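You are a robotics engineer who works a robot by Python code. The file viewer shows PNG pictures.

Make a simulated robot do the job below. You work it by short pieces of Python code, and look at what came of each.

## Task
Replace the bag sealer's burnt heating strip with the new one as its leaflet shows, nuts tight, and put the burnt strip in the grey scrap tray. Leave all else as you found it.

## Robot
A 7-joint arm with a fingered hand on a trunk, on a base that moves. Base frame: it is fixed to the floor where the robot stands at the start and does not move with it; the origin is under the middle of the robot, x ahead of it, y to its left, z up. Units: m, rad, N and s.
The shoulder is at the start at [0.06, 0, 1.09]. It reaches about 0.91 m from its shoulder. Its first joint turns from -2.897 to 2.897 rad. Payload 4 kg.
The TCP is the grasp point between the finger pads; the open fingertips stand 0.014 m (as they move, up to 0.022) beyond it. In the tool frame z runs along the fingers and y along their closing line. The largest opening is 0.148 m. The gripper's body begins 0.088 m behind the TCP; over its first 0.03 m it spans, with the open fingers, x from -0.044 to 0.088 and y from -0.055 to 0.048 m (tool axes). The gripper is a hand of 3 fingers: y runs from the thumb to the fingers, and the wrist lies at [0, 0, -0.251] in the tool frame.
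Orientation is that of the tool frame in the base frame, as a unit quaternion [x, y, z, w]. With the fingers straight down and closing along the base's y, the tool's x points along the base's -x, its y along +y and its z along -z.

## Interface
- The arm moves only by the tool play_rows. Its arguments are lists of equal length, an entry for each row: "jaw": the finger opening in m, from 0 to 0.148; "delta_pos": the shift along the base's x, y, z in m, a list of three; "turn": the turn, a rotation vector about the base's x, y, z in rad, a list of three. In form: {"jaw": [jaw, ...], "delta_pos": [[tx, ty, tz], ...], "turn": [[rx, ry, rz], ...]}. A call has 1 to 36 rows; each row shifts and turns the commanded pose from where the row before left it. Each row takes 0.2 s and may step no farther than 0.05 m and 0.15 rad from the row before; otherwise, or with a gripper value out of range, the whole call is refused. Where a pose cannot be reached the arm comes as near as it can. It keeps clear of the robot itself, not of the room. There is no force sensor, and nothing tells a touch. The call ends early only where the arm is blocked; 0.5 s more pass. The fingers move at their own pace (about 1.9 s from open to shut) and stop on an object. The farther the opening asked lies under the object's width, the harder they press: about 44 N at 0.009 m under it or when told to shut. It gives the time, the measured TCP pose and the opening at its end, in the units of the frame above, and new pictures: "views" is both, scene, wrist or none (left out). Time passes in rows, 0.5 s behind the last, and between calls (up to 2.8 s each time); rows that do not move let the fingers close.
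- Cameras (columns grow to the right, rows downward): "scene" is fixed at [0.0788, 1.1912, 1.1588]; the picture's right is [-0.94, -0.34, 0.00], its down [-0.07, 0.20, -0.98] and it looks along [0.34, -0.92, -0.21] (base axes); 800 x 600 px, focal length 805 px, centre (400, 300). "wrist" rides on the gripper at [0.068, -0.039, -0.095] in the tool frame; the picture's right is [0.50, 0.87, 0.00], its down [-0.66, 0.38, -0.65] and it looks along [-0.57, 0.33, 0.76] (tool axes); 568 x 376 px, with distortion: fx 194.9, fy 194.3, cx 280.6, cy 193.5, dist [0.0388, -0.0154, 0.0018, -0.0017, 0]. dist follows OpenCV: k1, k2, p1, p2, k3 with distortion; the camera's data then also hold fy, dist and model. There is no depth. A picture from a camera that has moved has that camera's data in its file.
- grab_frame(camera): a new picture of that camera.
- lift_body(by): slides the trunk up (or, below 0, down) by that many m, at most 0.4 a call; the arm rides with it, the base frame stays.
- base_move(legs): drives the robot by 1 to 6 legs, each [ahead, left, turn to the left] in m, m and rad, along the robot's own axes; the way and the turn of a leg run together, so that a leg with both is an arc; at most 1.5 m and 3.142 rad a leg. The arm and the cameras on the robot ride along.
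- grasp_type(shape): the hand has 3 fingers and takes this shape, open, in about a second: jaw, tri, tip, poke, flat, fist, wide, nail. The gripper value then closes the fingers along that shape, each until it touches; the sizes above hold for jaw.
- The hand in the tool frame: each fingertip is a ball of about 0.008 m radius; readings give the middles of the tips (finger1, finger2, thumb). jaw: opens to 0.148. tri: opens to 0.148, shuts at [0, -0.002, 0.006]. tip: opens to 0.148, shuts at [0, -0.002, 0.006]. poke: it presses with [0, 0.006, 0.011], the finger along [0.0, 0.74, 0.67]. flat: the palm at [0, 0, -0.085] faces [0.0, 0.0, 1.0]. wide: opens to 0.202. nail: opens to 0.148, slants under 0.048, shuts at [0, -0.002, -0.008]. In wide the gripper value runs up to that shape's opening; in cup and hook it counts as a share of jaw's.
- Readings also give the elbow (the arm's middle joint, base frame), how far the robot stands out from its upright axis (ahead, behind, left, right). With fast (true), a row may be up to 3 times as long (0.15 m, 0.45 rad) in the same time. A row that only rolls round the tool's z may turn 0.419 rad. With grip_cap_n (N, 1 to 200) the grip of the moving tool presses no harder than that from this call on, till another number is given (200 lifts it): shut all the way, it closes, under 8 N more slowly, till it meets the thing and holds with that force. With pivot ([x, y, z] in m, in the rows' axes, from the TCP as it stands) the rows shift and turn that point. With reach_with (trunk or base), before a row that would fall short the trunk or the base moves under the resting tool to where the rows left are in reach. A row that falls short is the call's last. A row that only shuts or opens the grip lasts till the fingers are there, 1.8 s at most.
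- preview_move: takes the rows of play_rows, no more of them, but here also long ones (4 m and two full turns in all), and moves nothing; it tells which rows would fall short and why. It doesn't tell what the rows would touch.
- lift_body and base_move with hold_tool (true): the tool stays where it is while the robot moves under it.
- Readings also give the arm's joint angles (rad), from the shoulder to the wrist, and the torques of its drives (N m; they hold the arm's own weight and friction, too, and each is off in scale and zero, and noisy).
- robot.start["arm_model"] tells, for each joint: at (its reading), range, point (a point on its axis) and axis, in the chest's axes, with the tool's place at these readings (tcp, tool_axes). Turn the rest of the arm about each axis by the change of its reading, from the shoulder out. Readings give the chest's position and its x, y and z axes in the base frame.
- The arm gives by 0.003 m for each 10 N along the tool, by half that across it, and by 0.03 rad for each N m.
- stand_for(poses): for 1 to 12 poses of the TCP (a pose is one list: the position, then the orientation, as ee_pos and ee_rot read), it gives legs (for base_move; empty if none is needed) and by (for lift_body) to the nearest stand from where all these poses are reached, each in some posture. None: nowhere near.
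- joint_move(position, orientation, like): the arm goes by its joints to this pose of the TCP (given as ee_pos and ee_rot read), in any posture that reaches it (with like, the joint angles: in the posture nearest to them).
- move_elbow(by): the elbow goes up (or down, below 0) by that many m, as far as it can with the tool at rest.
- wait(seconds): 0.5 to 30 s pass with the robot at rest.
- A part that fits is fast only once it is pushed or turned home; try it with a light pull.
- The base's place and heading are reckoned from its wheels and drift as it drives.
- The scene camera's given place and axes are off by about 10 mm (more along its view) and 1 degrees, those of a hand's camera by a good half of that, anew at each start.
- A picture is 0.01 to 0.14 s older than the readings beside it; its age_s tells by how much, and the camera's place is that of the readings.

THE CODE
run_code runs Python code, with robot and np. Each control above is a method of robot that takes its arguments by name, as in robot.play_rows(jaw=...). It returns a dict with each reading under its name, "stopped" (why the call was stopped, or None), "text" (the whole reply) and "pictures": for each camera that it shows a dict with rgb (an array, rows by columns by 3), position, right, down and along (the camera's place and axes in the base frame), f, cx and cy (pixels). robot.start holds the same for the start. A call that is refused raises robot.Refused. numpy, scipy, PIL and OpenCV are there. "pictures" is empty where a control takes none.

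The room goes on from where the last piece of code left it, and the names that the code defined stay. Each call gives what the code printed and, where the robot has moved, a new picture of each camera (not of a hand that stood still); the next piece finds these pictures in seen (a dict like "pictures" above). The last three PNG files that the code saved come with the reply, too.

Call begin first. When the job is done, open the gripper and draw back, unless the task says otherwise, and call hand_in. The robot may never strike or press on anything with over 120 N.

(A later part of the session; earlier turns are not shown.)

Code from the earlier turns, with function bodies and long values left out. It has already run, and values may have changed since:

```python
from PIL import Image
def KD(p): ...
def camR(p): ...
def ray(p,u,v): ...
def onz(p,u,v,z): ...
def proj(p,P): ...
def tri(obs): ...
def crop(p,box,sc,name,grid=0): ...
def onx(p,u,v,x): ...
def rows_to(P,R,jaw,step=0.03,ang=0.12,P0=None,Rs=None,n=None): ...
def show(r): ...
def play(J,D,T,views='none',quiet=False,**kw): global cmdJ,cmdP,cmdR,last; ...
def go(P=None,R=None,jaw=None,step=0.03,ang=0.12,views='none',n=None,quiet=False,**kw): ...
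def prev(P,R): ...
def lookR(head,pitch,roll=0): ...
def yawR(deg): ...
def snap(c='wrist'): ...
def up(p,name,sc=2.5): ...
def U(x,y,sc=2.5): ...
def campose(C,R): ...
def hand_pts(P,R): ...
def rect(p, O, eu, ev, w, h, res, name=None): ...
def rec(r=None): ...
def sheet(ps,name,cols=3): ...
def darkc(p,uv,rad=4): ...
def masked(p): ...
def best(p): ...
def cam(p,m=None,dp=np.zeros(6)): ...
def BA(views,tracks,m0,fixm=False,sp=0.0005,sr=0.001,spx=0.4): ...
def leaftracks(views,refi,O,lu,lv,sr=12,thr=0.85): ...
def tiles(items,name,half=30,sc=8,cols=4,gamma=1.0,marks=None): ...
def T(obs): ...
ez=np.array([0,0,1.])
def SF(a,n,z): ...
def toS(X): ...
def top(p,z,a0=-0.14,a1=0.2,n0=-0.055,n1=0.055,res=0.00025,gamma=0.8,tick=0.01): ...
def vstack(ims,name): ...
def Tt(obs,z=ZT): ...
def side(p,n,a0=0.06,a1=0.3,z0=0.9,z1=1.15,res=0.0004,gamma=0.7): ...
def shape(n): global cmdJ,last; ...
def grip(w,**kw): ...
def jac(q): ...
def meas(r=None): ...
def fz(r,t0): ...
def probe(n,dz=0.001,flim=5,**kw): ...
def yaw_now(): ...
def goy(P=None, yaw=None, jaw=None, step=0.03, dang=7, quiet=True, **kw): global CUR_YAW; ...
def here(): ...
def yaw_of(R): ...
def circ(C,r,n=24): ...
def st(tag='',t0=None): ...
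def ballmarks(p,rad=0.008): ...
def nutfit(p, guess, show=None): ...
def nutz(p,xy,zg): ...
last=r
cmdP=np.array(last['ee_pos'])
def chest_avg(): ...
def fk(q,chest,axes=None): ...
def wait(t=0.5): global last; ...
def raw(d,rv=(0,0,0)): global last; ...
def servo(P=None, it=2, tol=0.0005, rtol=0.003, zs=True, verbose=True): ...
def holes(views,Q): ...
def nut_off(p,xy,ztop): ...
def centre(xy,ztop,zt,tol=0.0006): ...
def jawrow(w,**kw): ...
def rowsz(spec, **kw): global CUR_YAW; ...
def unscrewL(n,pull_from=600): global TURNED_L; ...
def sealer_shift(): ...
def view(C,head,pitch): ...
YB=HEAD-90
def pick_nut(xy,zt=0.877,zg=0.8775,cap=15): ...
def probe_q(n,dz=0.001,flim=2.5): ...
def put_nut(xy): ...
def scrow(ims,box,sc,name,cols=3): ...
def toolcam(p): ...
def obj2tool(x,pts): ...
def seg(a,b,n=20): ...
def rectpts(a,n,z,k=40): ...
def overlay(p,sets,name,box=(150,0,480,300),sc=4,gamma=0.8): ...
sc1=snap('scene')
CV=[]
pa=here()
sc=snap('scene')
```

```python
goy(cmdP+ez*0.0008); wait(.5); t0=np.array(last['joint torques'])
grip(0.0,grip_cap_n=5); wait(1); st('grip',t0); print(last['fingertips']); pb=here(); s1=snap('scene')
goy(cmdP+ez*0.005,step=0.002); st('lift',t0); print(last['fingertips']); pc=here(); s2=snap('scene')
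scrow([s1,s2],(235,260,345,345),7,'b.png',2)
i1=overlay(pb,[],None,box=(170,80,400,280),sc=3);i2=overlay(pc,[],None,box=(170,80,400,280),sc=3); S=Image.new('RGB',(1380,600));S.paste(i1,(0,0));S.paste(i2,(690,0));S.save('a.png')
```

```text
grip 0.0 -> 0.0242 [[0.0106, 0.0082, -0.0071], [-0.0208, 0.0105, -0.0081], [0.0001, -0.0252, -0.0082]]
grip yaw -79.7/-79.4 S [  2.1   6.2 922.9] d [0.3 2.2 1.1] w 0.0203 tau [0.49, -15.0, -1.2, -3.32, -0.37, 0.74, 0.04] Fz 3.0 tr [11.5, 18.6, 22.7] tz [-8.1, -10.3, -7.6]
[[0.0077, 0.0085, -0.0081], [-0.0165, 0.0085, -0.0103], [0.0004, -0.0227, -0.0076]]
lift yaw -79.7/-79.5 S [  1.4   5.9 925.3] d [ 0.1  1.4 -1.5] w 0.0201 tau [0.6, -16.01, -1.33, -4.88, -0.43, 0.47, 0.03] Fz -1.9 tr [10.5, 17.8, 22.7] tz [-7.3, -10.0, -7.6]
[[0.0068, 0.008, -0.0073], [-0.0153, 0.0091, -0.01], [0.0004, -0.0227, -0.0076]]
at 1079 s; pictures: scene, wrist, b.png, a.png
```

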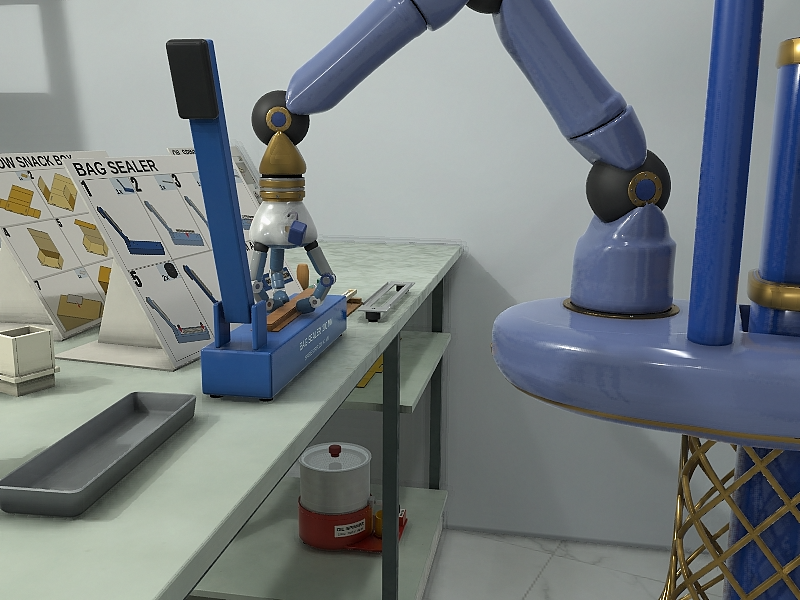

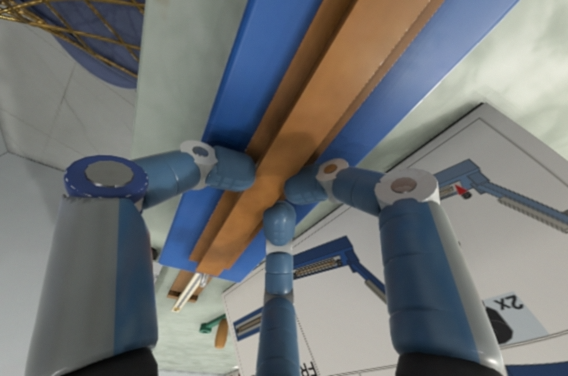

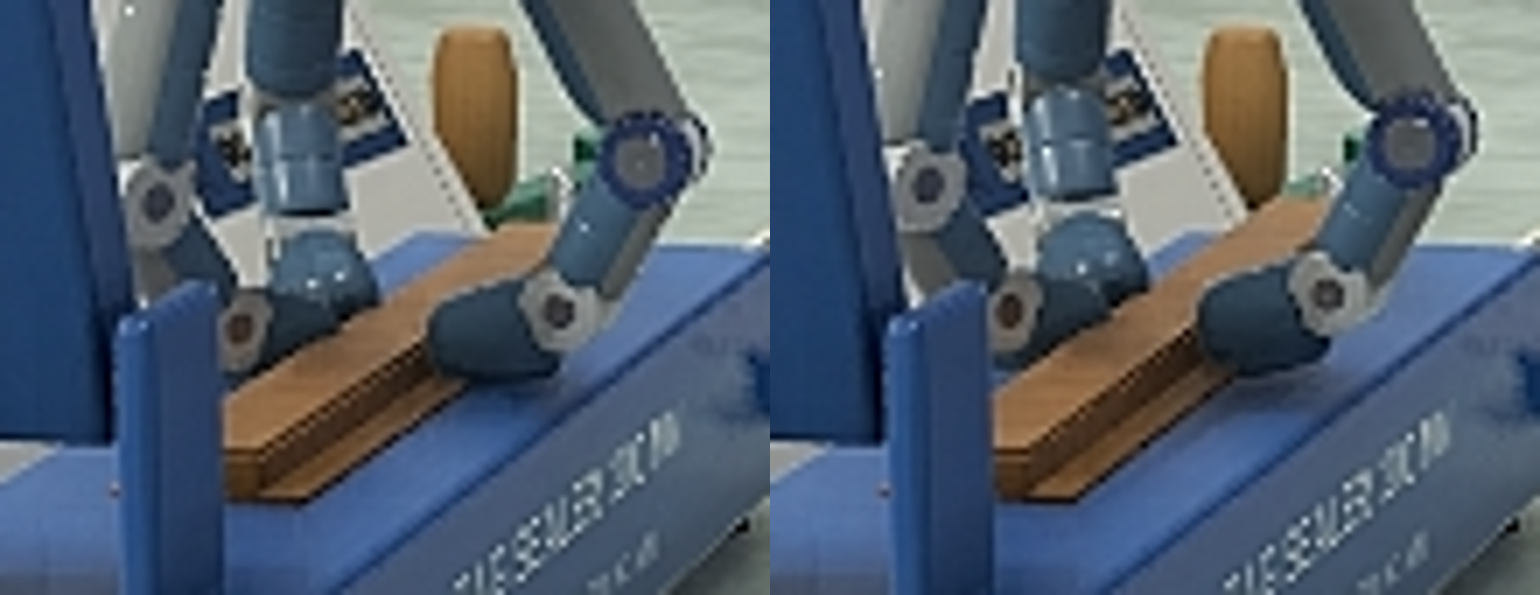

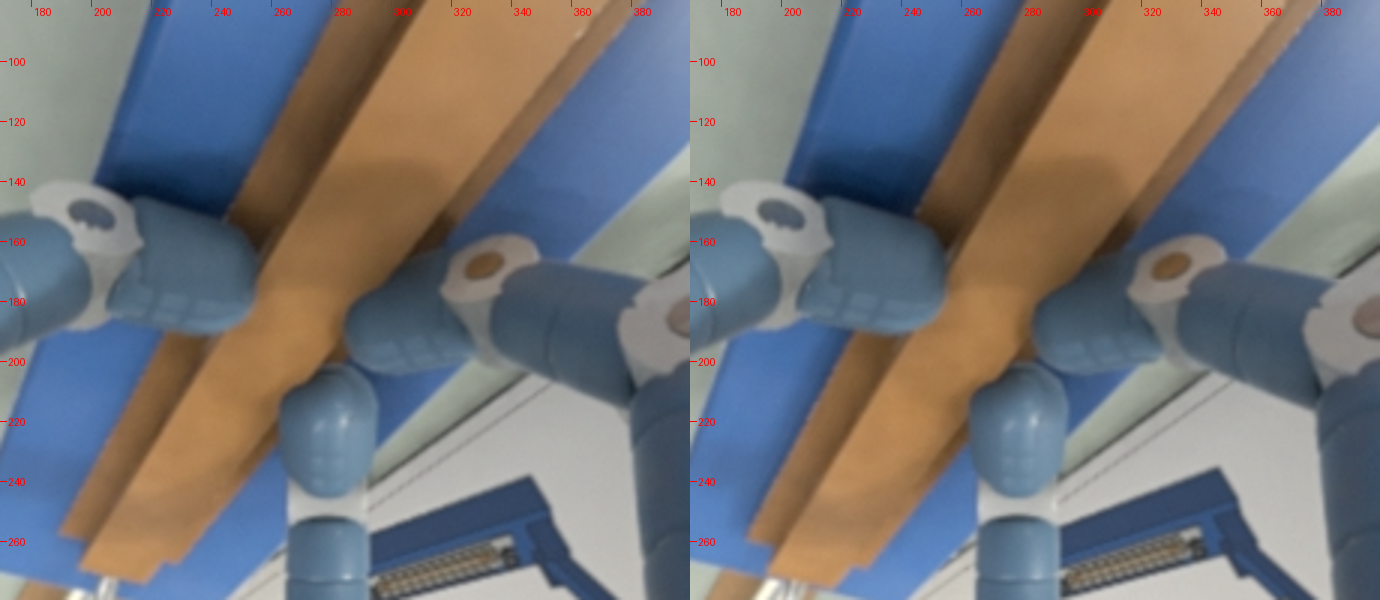

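```python
goy(cmdP-ez*0.004,step=0.002); grip(0.04); 
p=servo(SF(0,0.0062,0.9228)); print(last['fingertips']); t0=np.array(last['joint torques']); pa=p
def tips(): return np.round(np.array(last['fingertips'])*1e3,1).tolist()
for w in (0.029,0.025):
    grip(w,grip_cap_n=8); st('grip',t0)
pb=here(); s1=snap('scene')
goy(cmdP+ez*0.005,step=0.002); st('lift',t0); print(tips()); pc=here(); s2=snap('scene')
def duo(ps,name,box=(170,80,400,280),sc=3,sets=None,cols=None):
    ims=[overlay(p,[] if sets is None else sets(p),None,box=box,sc=sc) for p in ps]; cols=cols or len(ims); w,h=ims[0].size
    S=Image.new('RGB',(w*cols,h*((len(ims)+cols-1)//cols)))
    for i,im in enumerate(ims): S.paste(im,((i%cols)*w,(i//cols)*h))
    S.save(name)
scrow([s1,s2],(235,260,345,345),7,'b.png',2); duo([pb,pc],'a.png')
```

```text
grip 0.04 -> 0.0403 [[0.0239, 0.014, -0.0078], [-0.0247, 0.0134, -0.0074], [-0.0003, -0.0275, -0.0079]]
servo res mm [ 0.2 -0.3 -0.2] rot [-0.0055 -0.002  -0.0046]
[[0.0239, 0.014, -0.0078], [-0.0247, 0.0134, -0.0074], [-0.0003, -0.0275, -0.0079]]
grip 0.029 -> 0.0259 [[0.0157, 0.0099, -0.009], [-0.0169, 0.0096, -0.0087], [-0.0003, -0.0231, -0.0075]]
grip yaw -79.7/-79.9 S [ -1.1   5.9 923.7] d [-0.1 -1.1  0.9] w 0.0259 tau [-0.33, -15.29, -0.18, -4.71, 0.03, 0.11, 0.02] Fz 1.4 tr [18.6, 19.4, 23.1] tz [-9.0, -8.7, -7.5]
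grip 0.025 -> 0.0245 [[0.0143, 0.0103, -0.0094], [-0.0148, 0.0094, -0.0102], [0.0002, -0.0214, -0.0079]]
grip yaw -79.7/-79.9 S [ -1.    6.  923.7] d [-0.  -1.   0.9] w 0.0245 tau [-0.25, -15.7, -0.36, -4.79, -0.03, 0.06, 0.01] Fz 0.9 tr [17.6, 17.5, 21.4] tz [-9.4, -10.2, -7.9]
lift yaw -79.7/-79.9 S [ -0.    6.1 928.1] d [-0.1 -0.1  0.3] w 0.0262 tau [-0.13, -16.0, -0.16, -5.12, 0.0, 0.11, -0.01] Fz -0.2 tr [18.8, 20.0, 21.4] tz [-8.9, -8.3, -7.9]
[[15.4, 10.7, -8.9], [-17.1, 10.3, -8.3], [0.2, -21.4, -7.9]]
at 1090 s; pictures: scene, wrist, b.png, a.png
```

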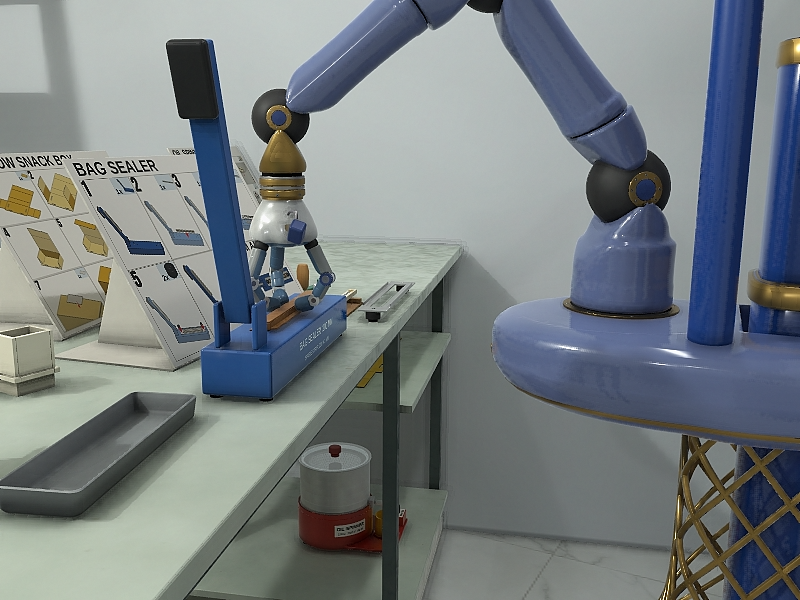

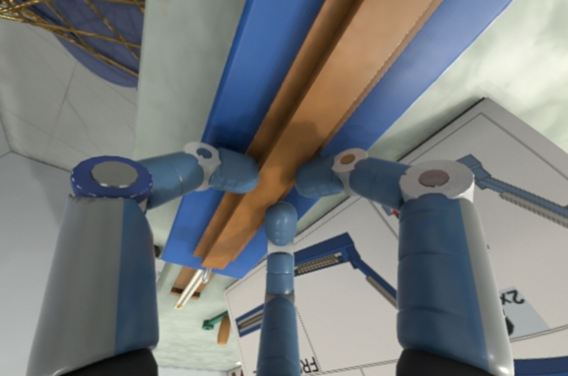

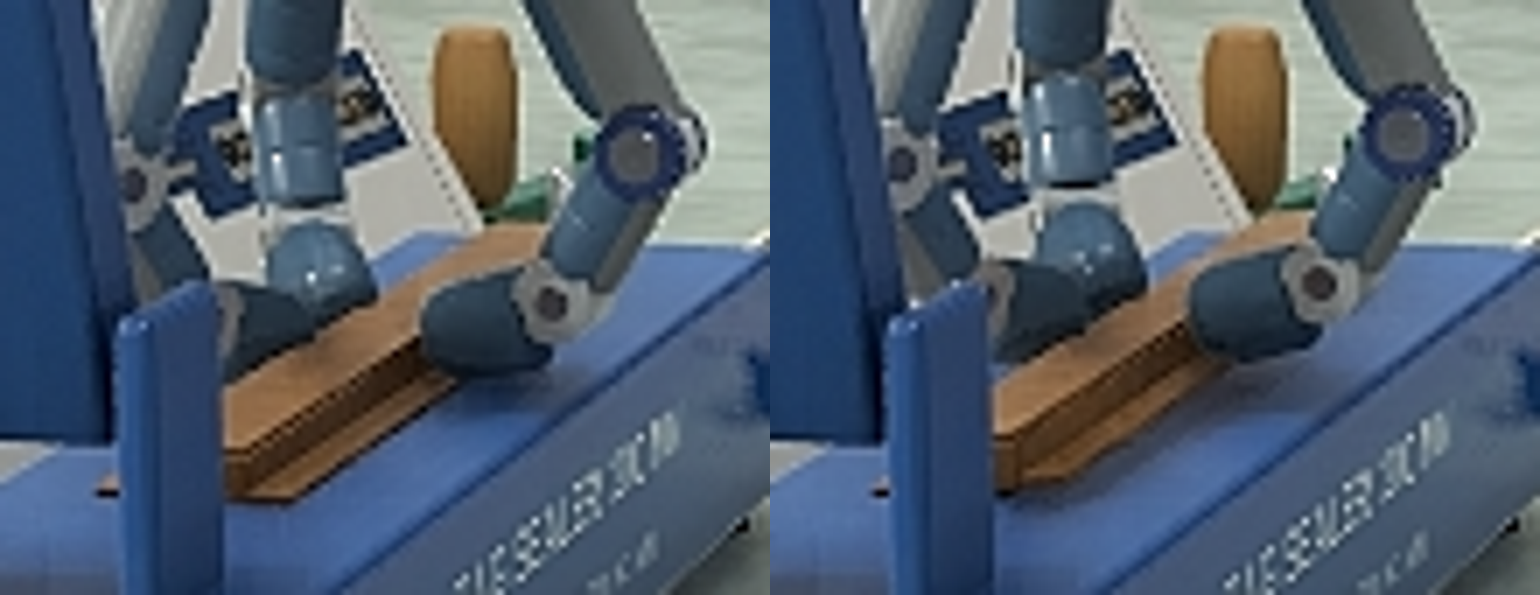

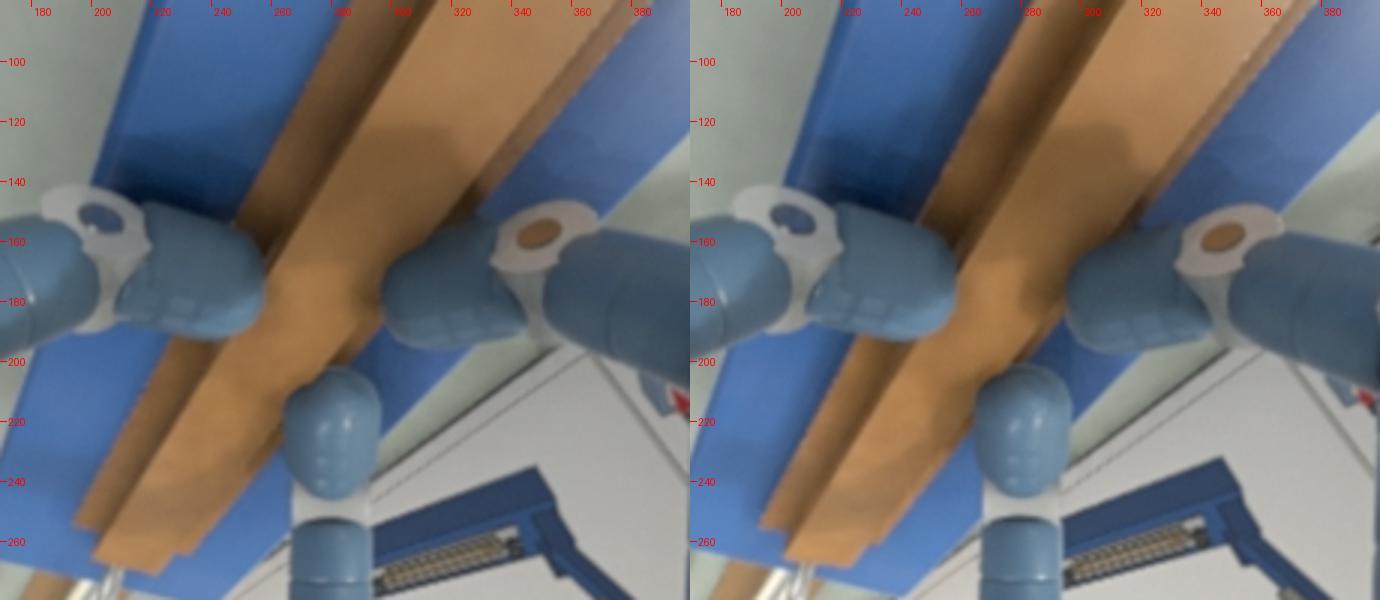

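```python
goy(cmdP-ez*0.0045,step=0.002); grip(0.038); 
p=servo(SF(0,0.0058,0.924),it=1); t0=np.array(last['joint torques'])
probe(7,flim=6); print(tips())
grip(0.025,grip_cap_n=10); st('grip',t0); print(tips())
pb=here(); s1=snap('scene')
goy(cmdP+ez*0.007,step=0.002); st('lift',t0); print(tips()); pc=here(); s2=snap('scene')
scrow([s1,s2],(235,260,345,345),7,'b.png',2); duo([pb,pc],'a.png')
```

```text
grip 0.038 -> 0.0379 [[0.0228, 0.0129, -0.0078], [-0.0228, 0.0129, -0.0083], [0.0002, -0.0271, -0.0082]]
servo res mm [-0.5 -0.3  0.8] rot [ 0.0018  0.0005 -0.005 ]
cmdz 923.0 z 923.5 d 0.5 Fz -0.0 [-0.26, -15.93, -0.03, -4.88, 0.04, 0.02, 0.01] tipz [-7.8, -8.3, -8.2]
cmdz 922.0 z 922.2 d 0.2 Fz -0.0 [-0.04, -15.83, -0.18, -4.9, 0.03, 0.05, 0.02] tipz [-7.8, -8.3, -8.2]
cmdz 921.0 z 922.1 d 1.1 Fz -0.4 [-0.16, -15.98, -0.16, -5.03, 0.01, 0.11, 0.02] tipz [-7.8, -8.3, -8.2]
cmdz 920.0 z 921.8 d 1.8 Fz 3.0 [0.22, -15.21, -0.33, -3.96, -0.07, 0.25, 0.01] tipz [-7.8, -9.4, -8.2]
cmdz 919.0 z 922.0 d 3.0 Fz 3.3 [-0.31, -14.31, -0.25, -4.03, -0.01, 0.17, 0.02] tipz [-7.8, -9.4, -8.2]
cmdz 918.0 z 921.5 d 3.5 Fz 8.0 [-0.33, -11.4, -0.14, -2.91, -0.01, 0.05, 0.06] tipz [-7.8, -9.4, -8.2]
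[[22.8, 12.9, -7.8], [-23.9, 12.8, -9.4], [0.2, -27.1, -8.2]]
grip 0.025 -> 0.0271 [[0.014, 0.0105, -0.0101], [-0.0154, 0.0106, -0.0104], [0.0, -0.0217, -0.0101]]
grip yaw -79.7/-80.0 S [ -0.2   4.9 920.3] d [-0.8 -0.3  2.3] w 0.0271 tau [-0.4, -14.28, -0.02, -4.07, 0.05, 0.17, 0.0] Fz 4.4 tr [17.5, 18.7, 21.7] tz [-10.1, -10.4, -10.1]
[[14.0, 10.5, -10.1], [-15.4, 10.6, -10.4], [0.0, -21.7, -10.1]]
lift yaw -79.7/-80.0 S [ -1.3   4.7 925.2] d [-0.8 -1.5  0.2] w 0.0259 tau [-0.26, -16.07, -0.16, -5.21, 0.04, 0.06, 0.03] Fz 0.3 tr [18.8, 19.8, 22.2] tz [-8.8, -9.6, -8.7]
[[15.7, 10.3, -8.8], [-17.0, 10.2, -9.6], [-0.1, -22.2, -8.7]]
at 1101 s; pictures: scene, wrist, b.png, a.png
```

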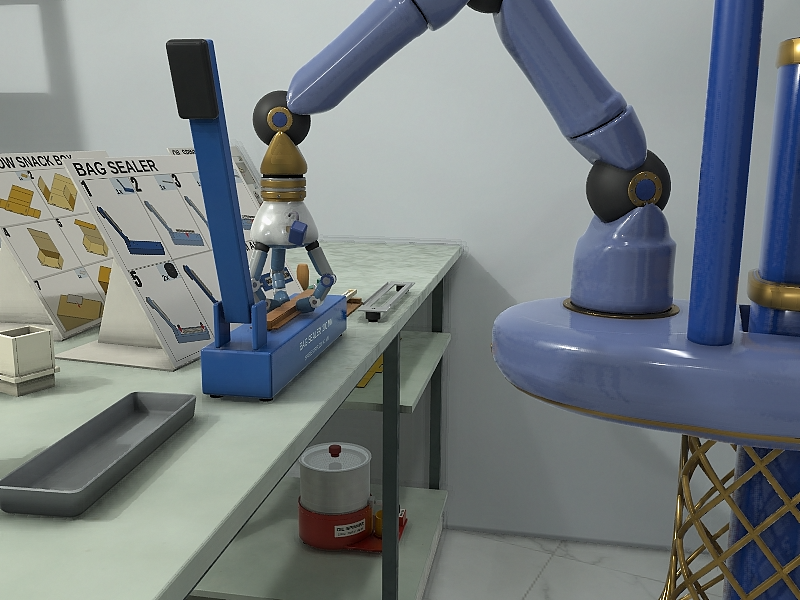

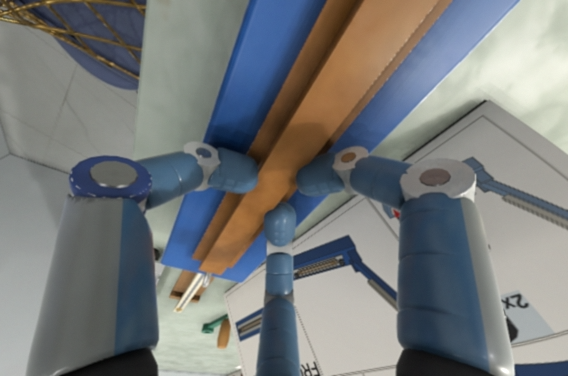

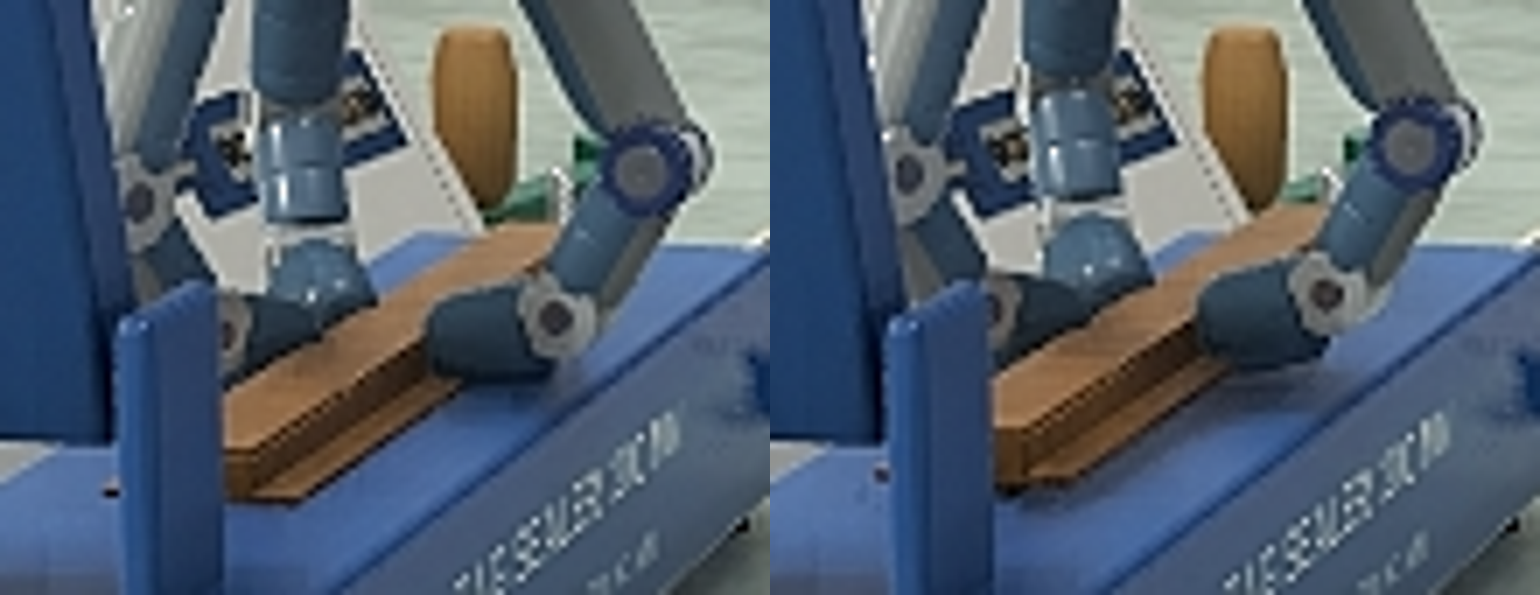

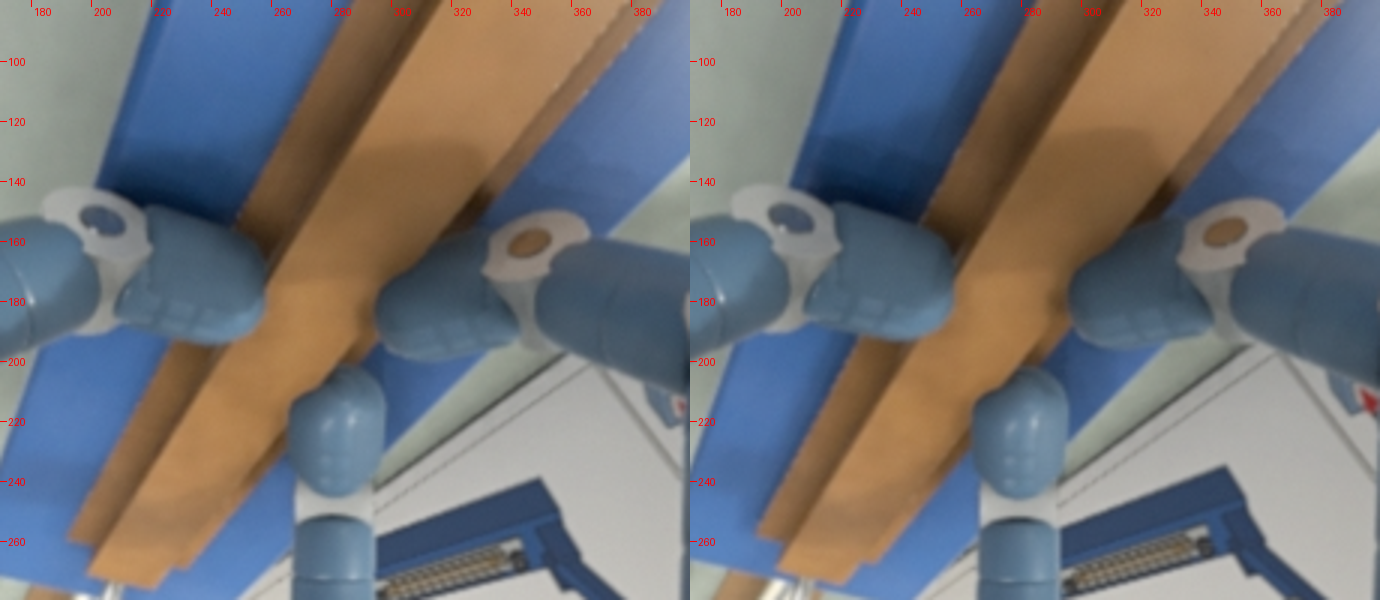

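```python
grip(0.0215,grip_cap_n=10); st('tight',t0); print(tips()); pb=here(); s1=snap('scene')
goy(cmdP+ez*0.003,step=0.0015); wait(6); st('wait',t0); print(tips()); pc=here(); s2=snap('scene')
scrow([s1,s2],(235,260,345,345),7,'b.png',2); duo([pb,pc],'a.png')
```

```text
grip 0.0215 -> 0.0246 [[0.0147, 0.0092, -0.0087], [-0.0147, 0.0095, -0.0091], [-0.0001, -0.0211, -0.0075]]
tight yaw -79.7/-80.0 S [ -1.4   4.9 924.8] d [-0.6 -1.5 -0.2] w 0.0246 tau [-0.21, -16.01, -0.24, -5.14, 0.04, 0.1, 0.03] Fz 0.5 tr [17.3, 17.5, 21.1] tz [-8.7, -9.1, -7.5]
[[14.7, 9.2, -8.7], [-14.7, 9.5, -9.1], [-0.1, -21.1, -7.5]]
wait yaw -79.7/-80.0 S [ -0.5   5.8 929.5] d [ 0.1 -0.4  1.5] w 0.0245 tau [-0.39, -16.16, -0.06, -5.17, 0.06, 0.11, 0.04] Fz 0.3 tr [17.3, 17.5, 22.0] tz [-8.7, -9.1, -8.4]
[[14.7, 9.2, -8.7], [-14.7, 9.5, -9.1], [-0.7, -22.0, -8.4]]
at 1110 s; pictures: scene, wrist, b.png, a.png
```

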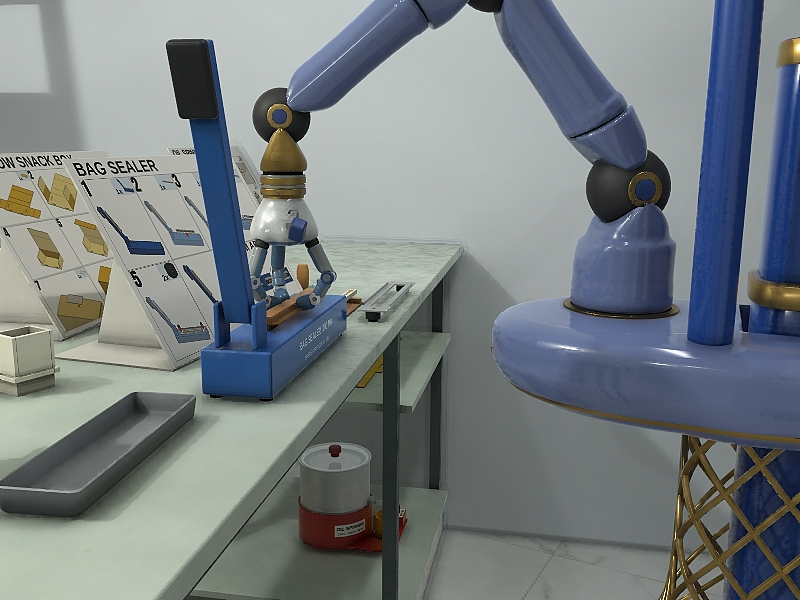

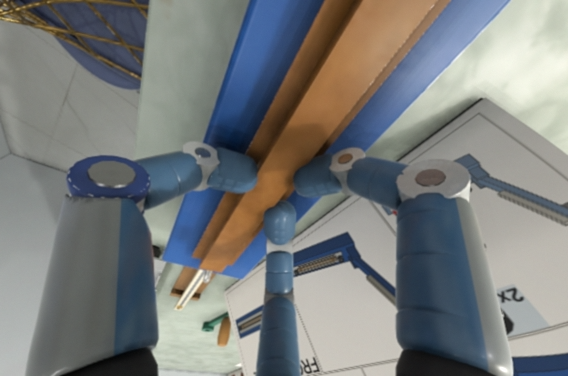

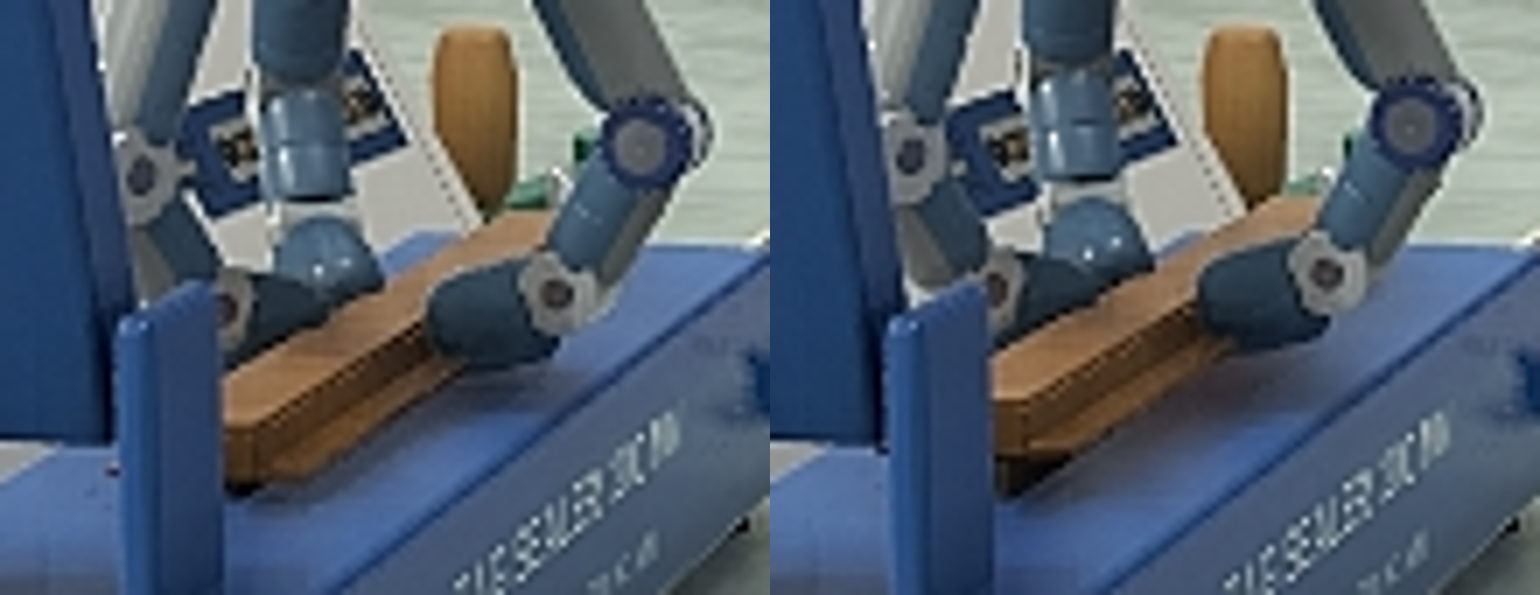

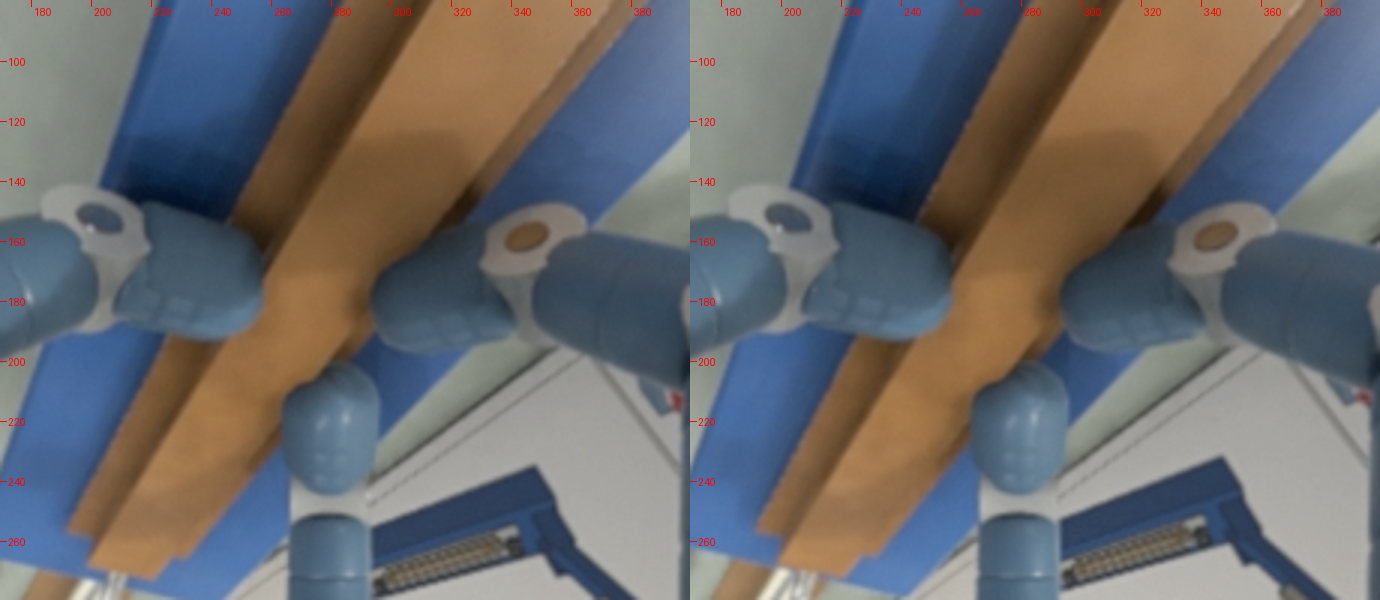

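```python
goy(cmdP+ez*0.032,step=0.003); pc=here(); s2=snap('scene'); print(tips(),last['grip_width'])
assert last['grip_width']>0.023
goy(SF(-0.25,0.012,0.955),step=0.01); goy(SF(-0.545,0.02,0.92),step=0.01); print(tips())
goy(SF(-0.545,0.02,0.869),step=0.005); p=servo(it=1); probe(12,flim=2.5); pd_=here()
scrow([s2],(235,240,345,345),7,'b.png',1); sheet([pc,pd_],'a.png',2)
```

```text
[[14.7, 9.2, -8.7], [-14.7, 9.5, -9.1], [-0.7, -22.0, -8.4]] 0.0244
[[14.7, 9.2, -8.7], [-14.7, 9.5, -9.1], [-0.7, -22.0, -8.4]]
servo res mm [-0.4 -0.2 -0.6] rot [0.0026 0.0031 0.0033]
cmdz 868.0 z 868.3 d 0.3 Fz -0.0 [-0.2, -21.94, -0.53, -5.98, 0.01, 0.08, 0.03] tipz [-8.7, -9.1, -8.4]
cmdz 867.0 z 867.6 d 0.6 Fz 0.4 [-0.34, -22.03, -0.64, -5.78, -0.01, 0.16, 0.06] tipz [-8.7, -9.1, -8.4]
cmdz 866.0 z 865.8 d -0.2 Fz 0.0 [0.07, -21.88, -0.63, -5.97, -0.02, 0.17, 0.0] tipz [-8.7, -9.1, -8.4]
cmdz 865.0 z 865.3 d 0.3 Fz -0.1 [-0.07, -21.9, -0.72, -6.01, -0.01, 0.05, 0.02] tipz [-8.7, -9.1, -8.4]
cmdz 864.0 z 863.9 d -0.1 Fz 0.7 [-0.23, -22.22, -0.53, -5.6, 0.02, 0.05, 0.02] tipz [-8.7, -9.1, -8.4]
cmdz 863.0 z 863.4 d 0.4 Fz 0.1 [-0.24, -21.94, -0.6, -5.93, 0.01, 0.05, 0.05] tipz [-8.7, -9.1, -8.4]
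cmdz 862.0 z 862.6 d 0.6 Fz 2.3 [-0.16, -21.12, -0.45, -5.14, 0.0, 0.05, 0.01] tipz [-8.7, -9.1, -8.4]
cmdz 861.0 z 862.0 d 1.0 Fz 2.7 [-0.14, -20.02, -0.53, -5.23, 0.0, 0.0, 0.03] tipz [-8.7, -9.1, -8.4]
at 1134 s; pictures: scene, wrist, b.png, a.png
```

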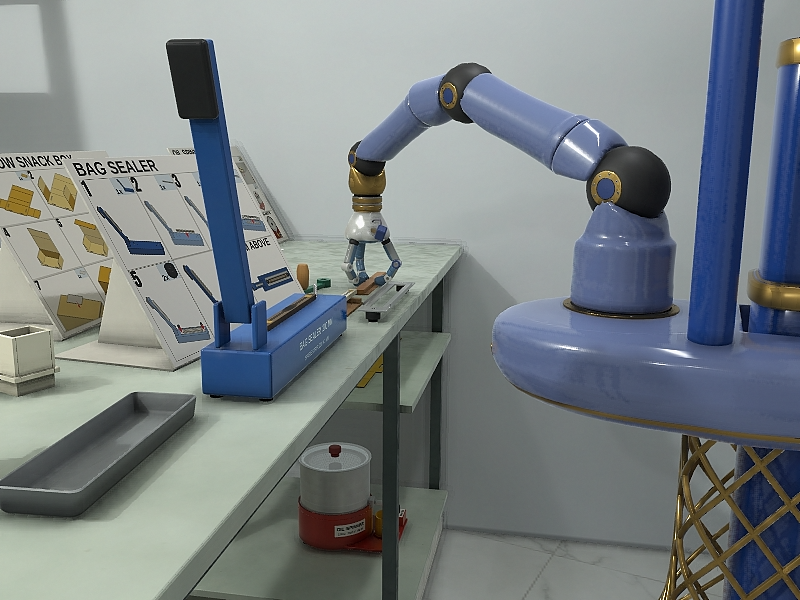

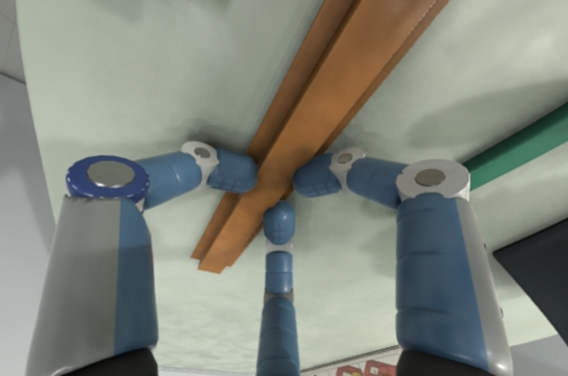

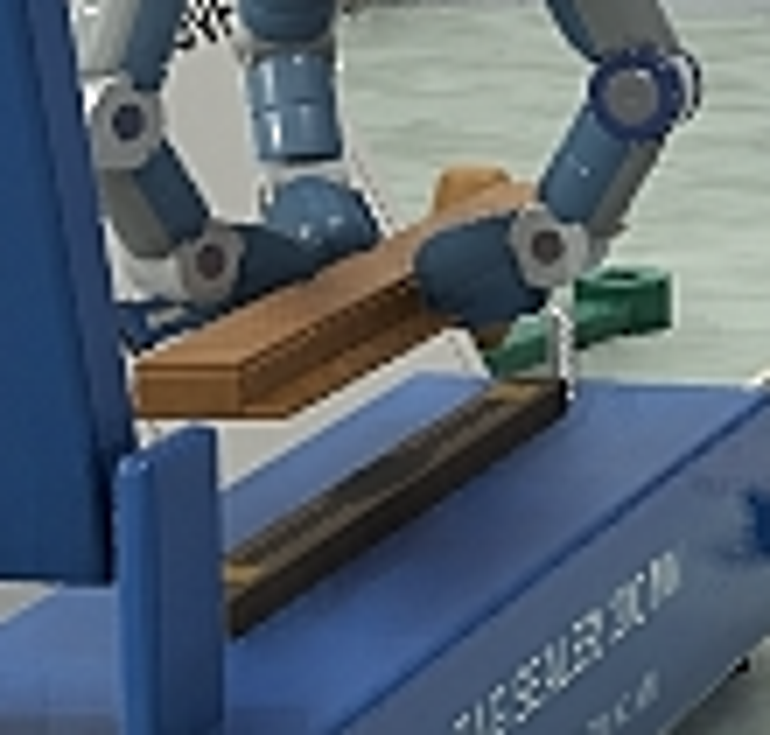

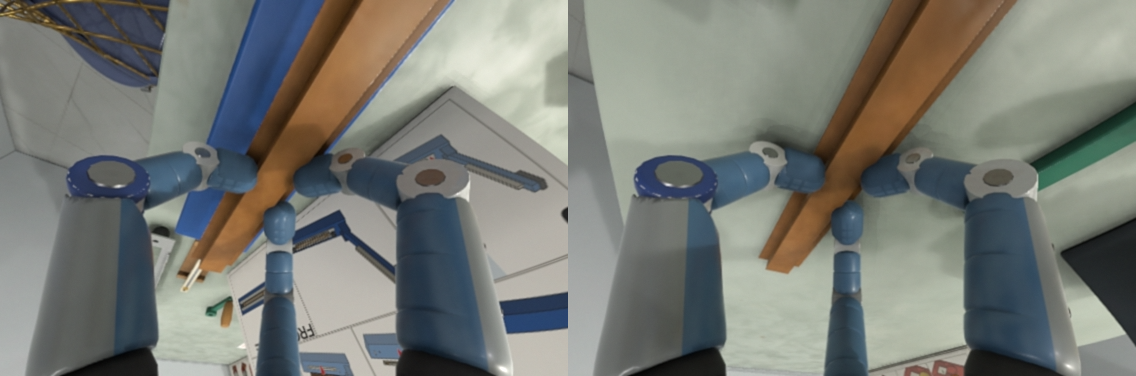

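```python
goy(cmdP+ez*0.0015); grip(0.04); goy(cmdP+ez*0.03,step=0.006); pcov=here(); goy(cmdP+ez*0.09,step=0.02)
goy(SF(-0.3,0,1.0)); shape('jaw'); grip(0.12)
BV=[]
for P,y in [(SF(-0.08,0.0,0.975),-21),(SF(-0.05,0,0.975),35),(SF(0.04,-0.005,0.975),-5),(SF(0.045,-0.0,0.975),30),(SF(0.0,0.0,0.975),-60)]:
    goy(P,y); BV.append(here())
vstack([top(p,0.926,a0=-0.135,a1=0.135,n0=-0.025,n1=0.025,res=0.00017,gamma=0.6) for p in BV],'a.png'); sheet([pcov],'b.png',1)
```

```text
grip 0.04 -> 0.0389 [[0.0249, 0.0141, -0.0075], [-0.0237, 0.0143, -0.0087], [0.0001, -0.0281, -0.0075]]
jaw 0.1417 [[0.0701, 0.041, 0.0063], [-0.0698, 0.0406, 0.0057], [0.0009, -0.0819, 0.0056]]
grip 0.12 -> 0.1172 [[0.0575, 0.0337, 0.0064], [-0.057, 0.0343, 0.0065], [0.0001, -0.0685, 0.0062]]
at 1157 s; pictures: scene, wrist, a.png, b.png
```

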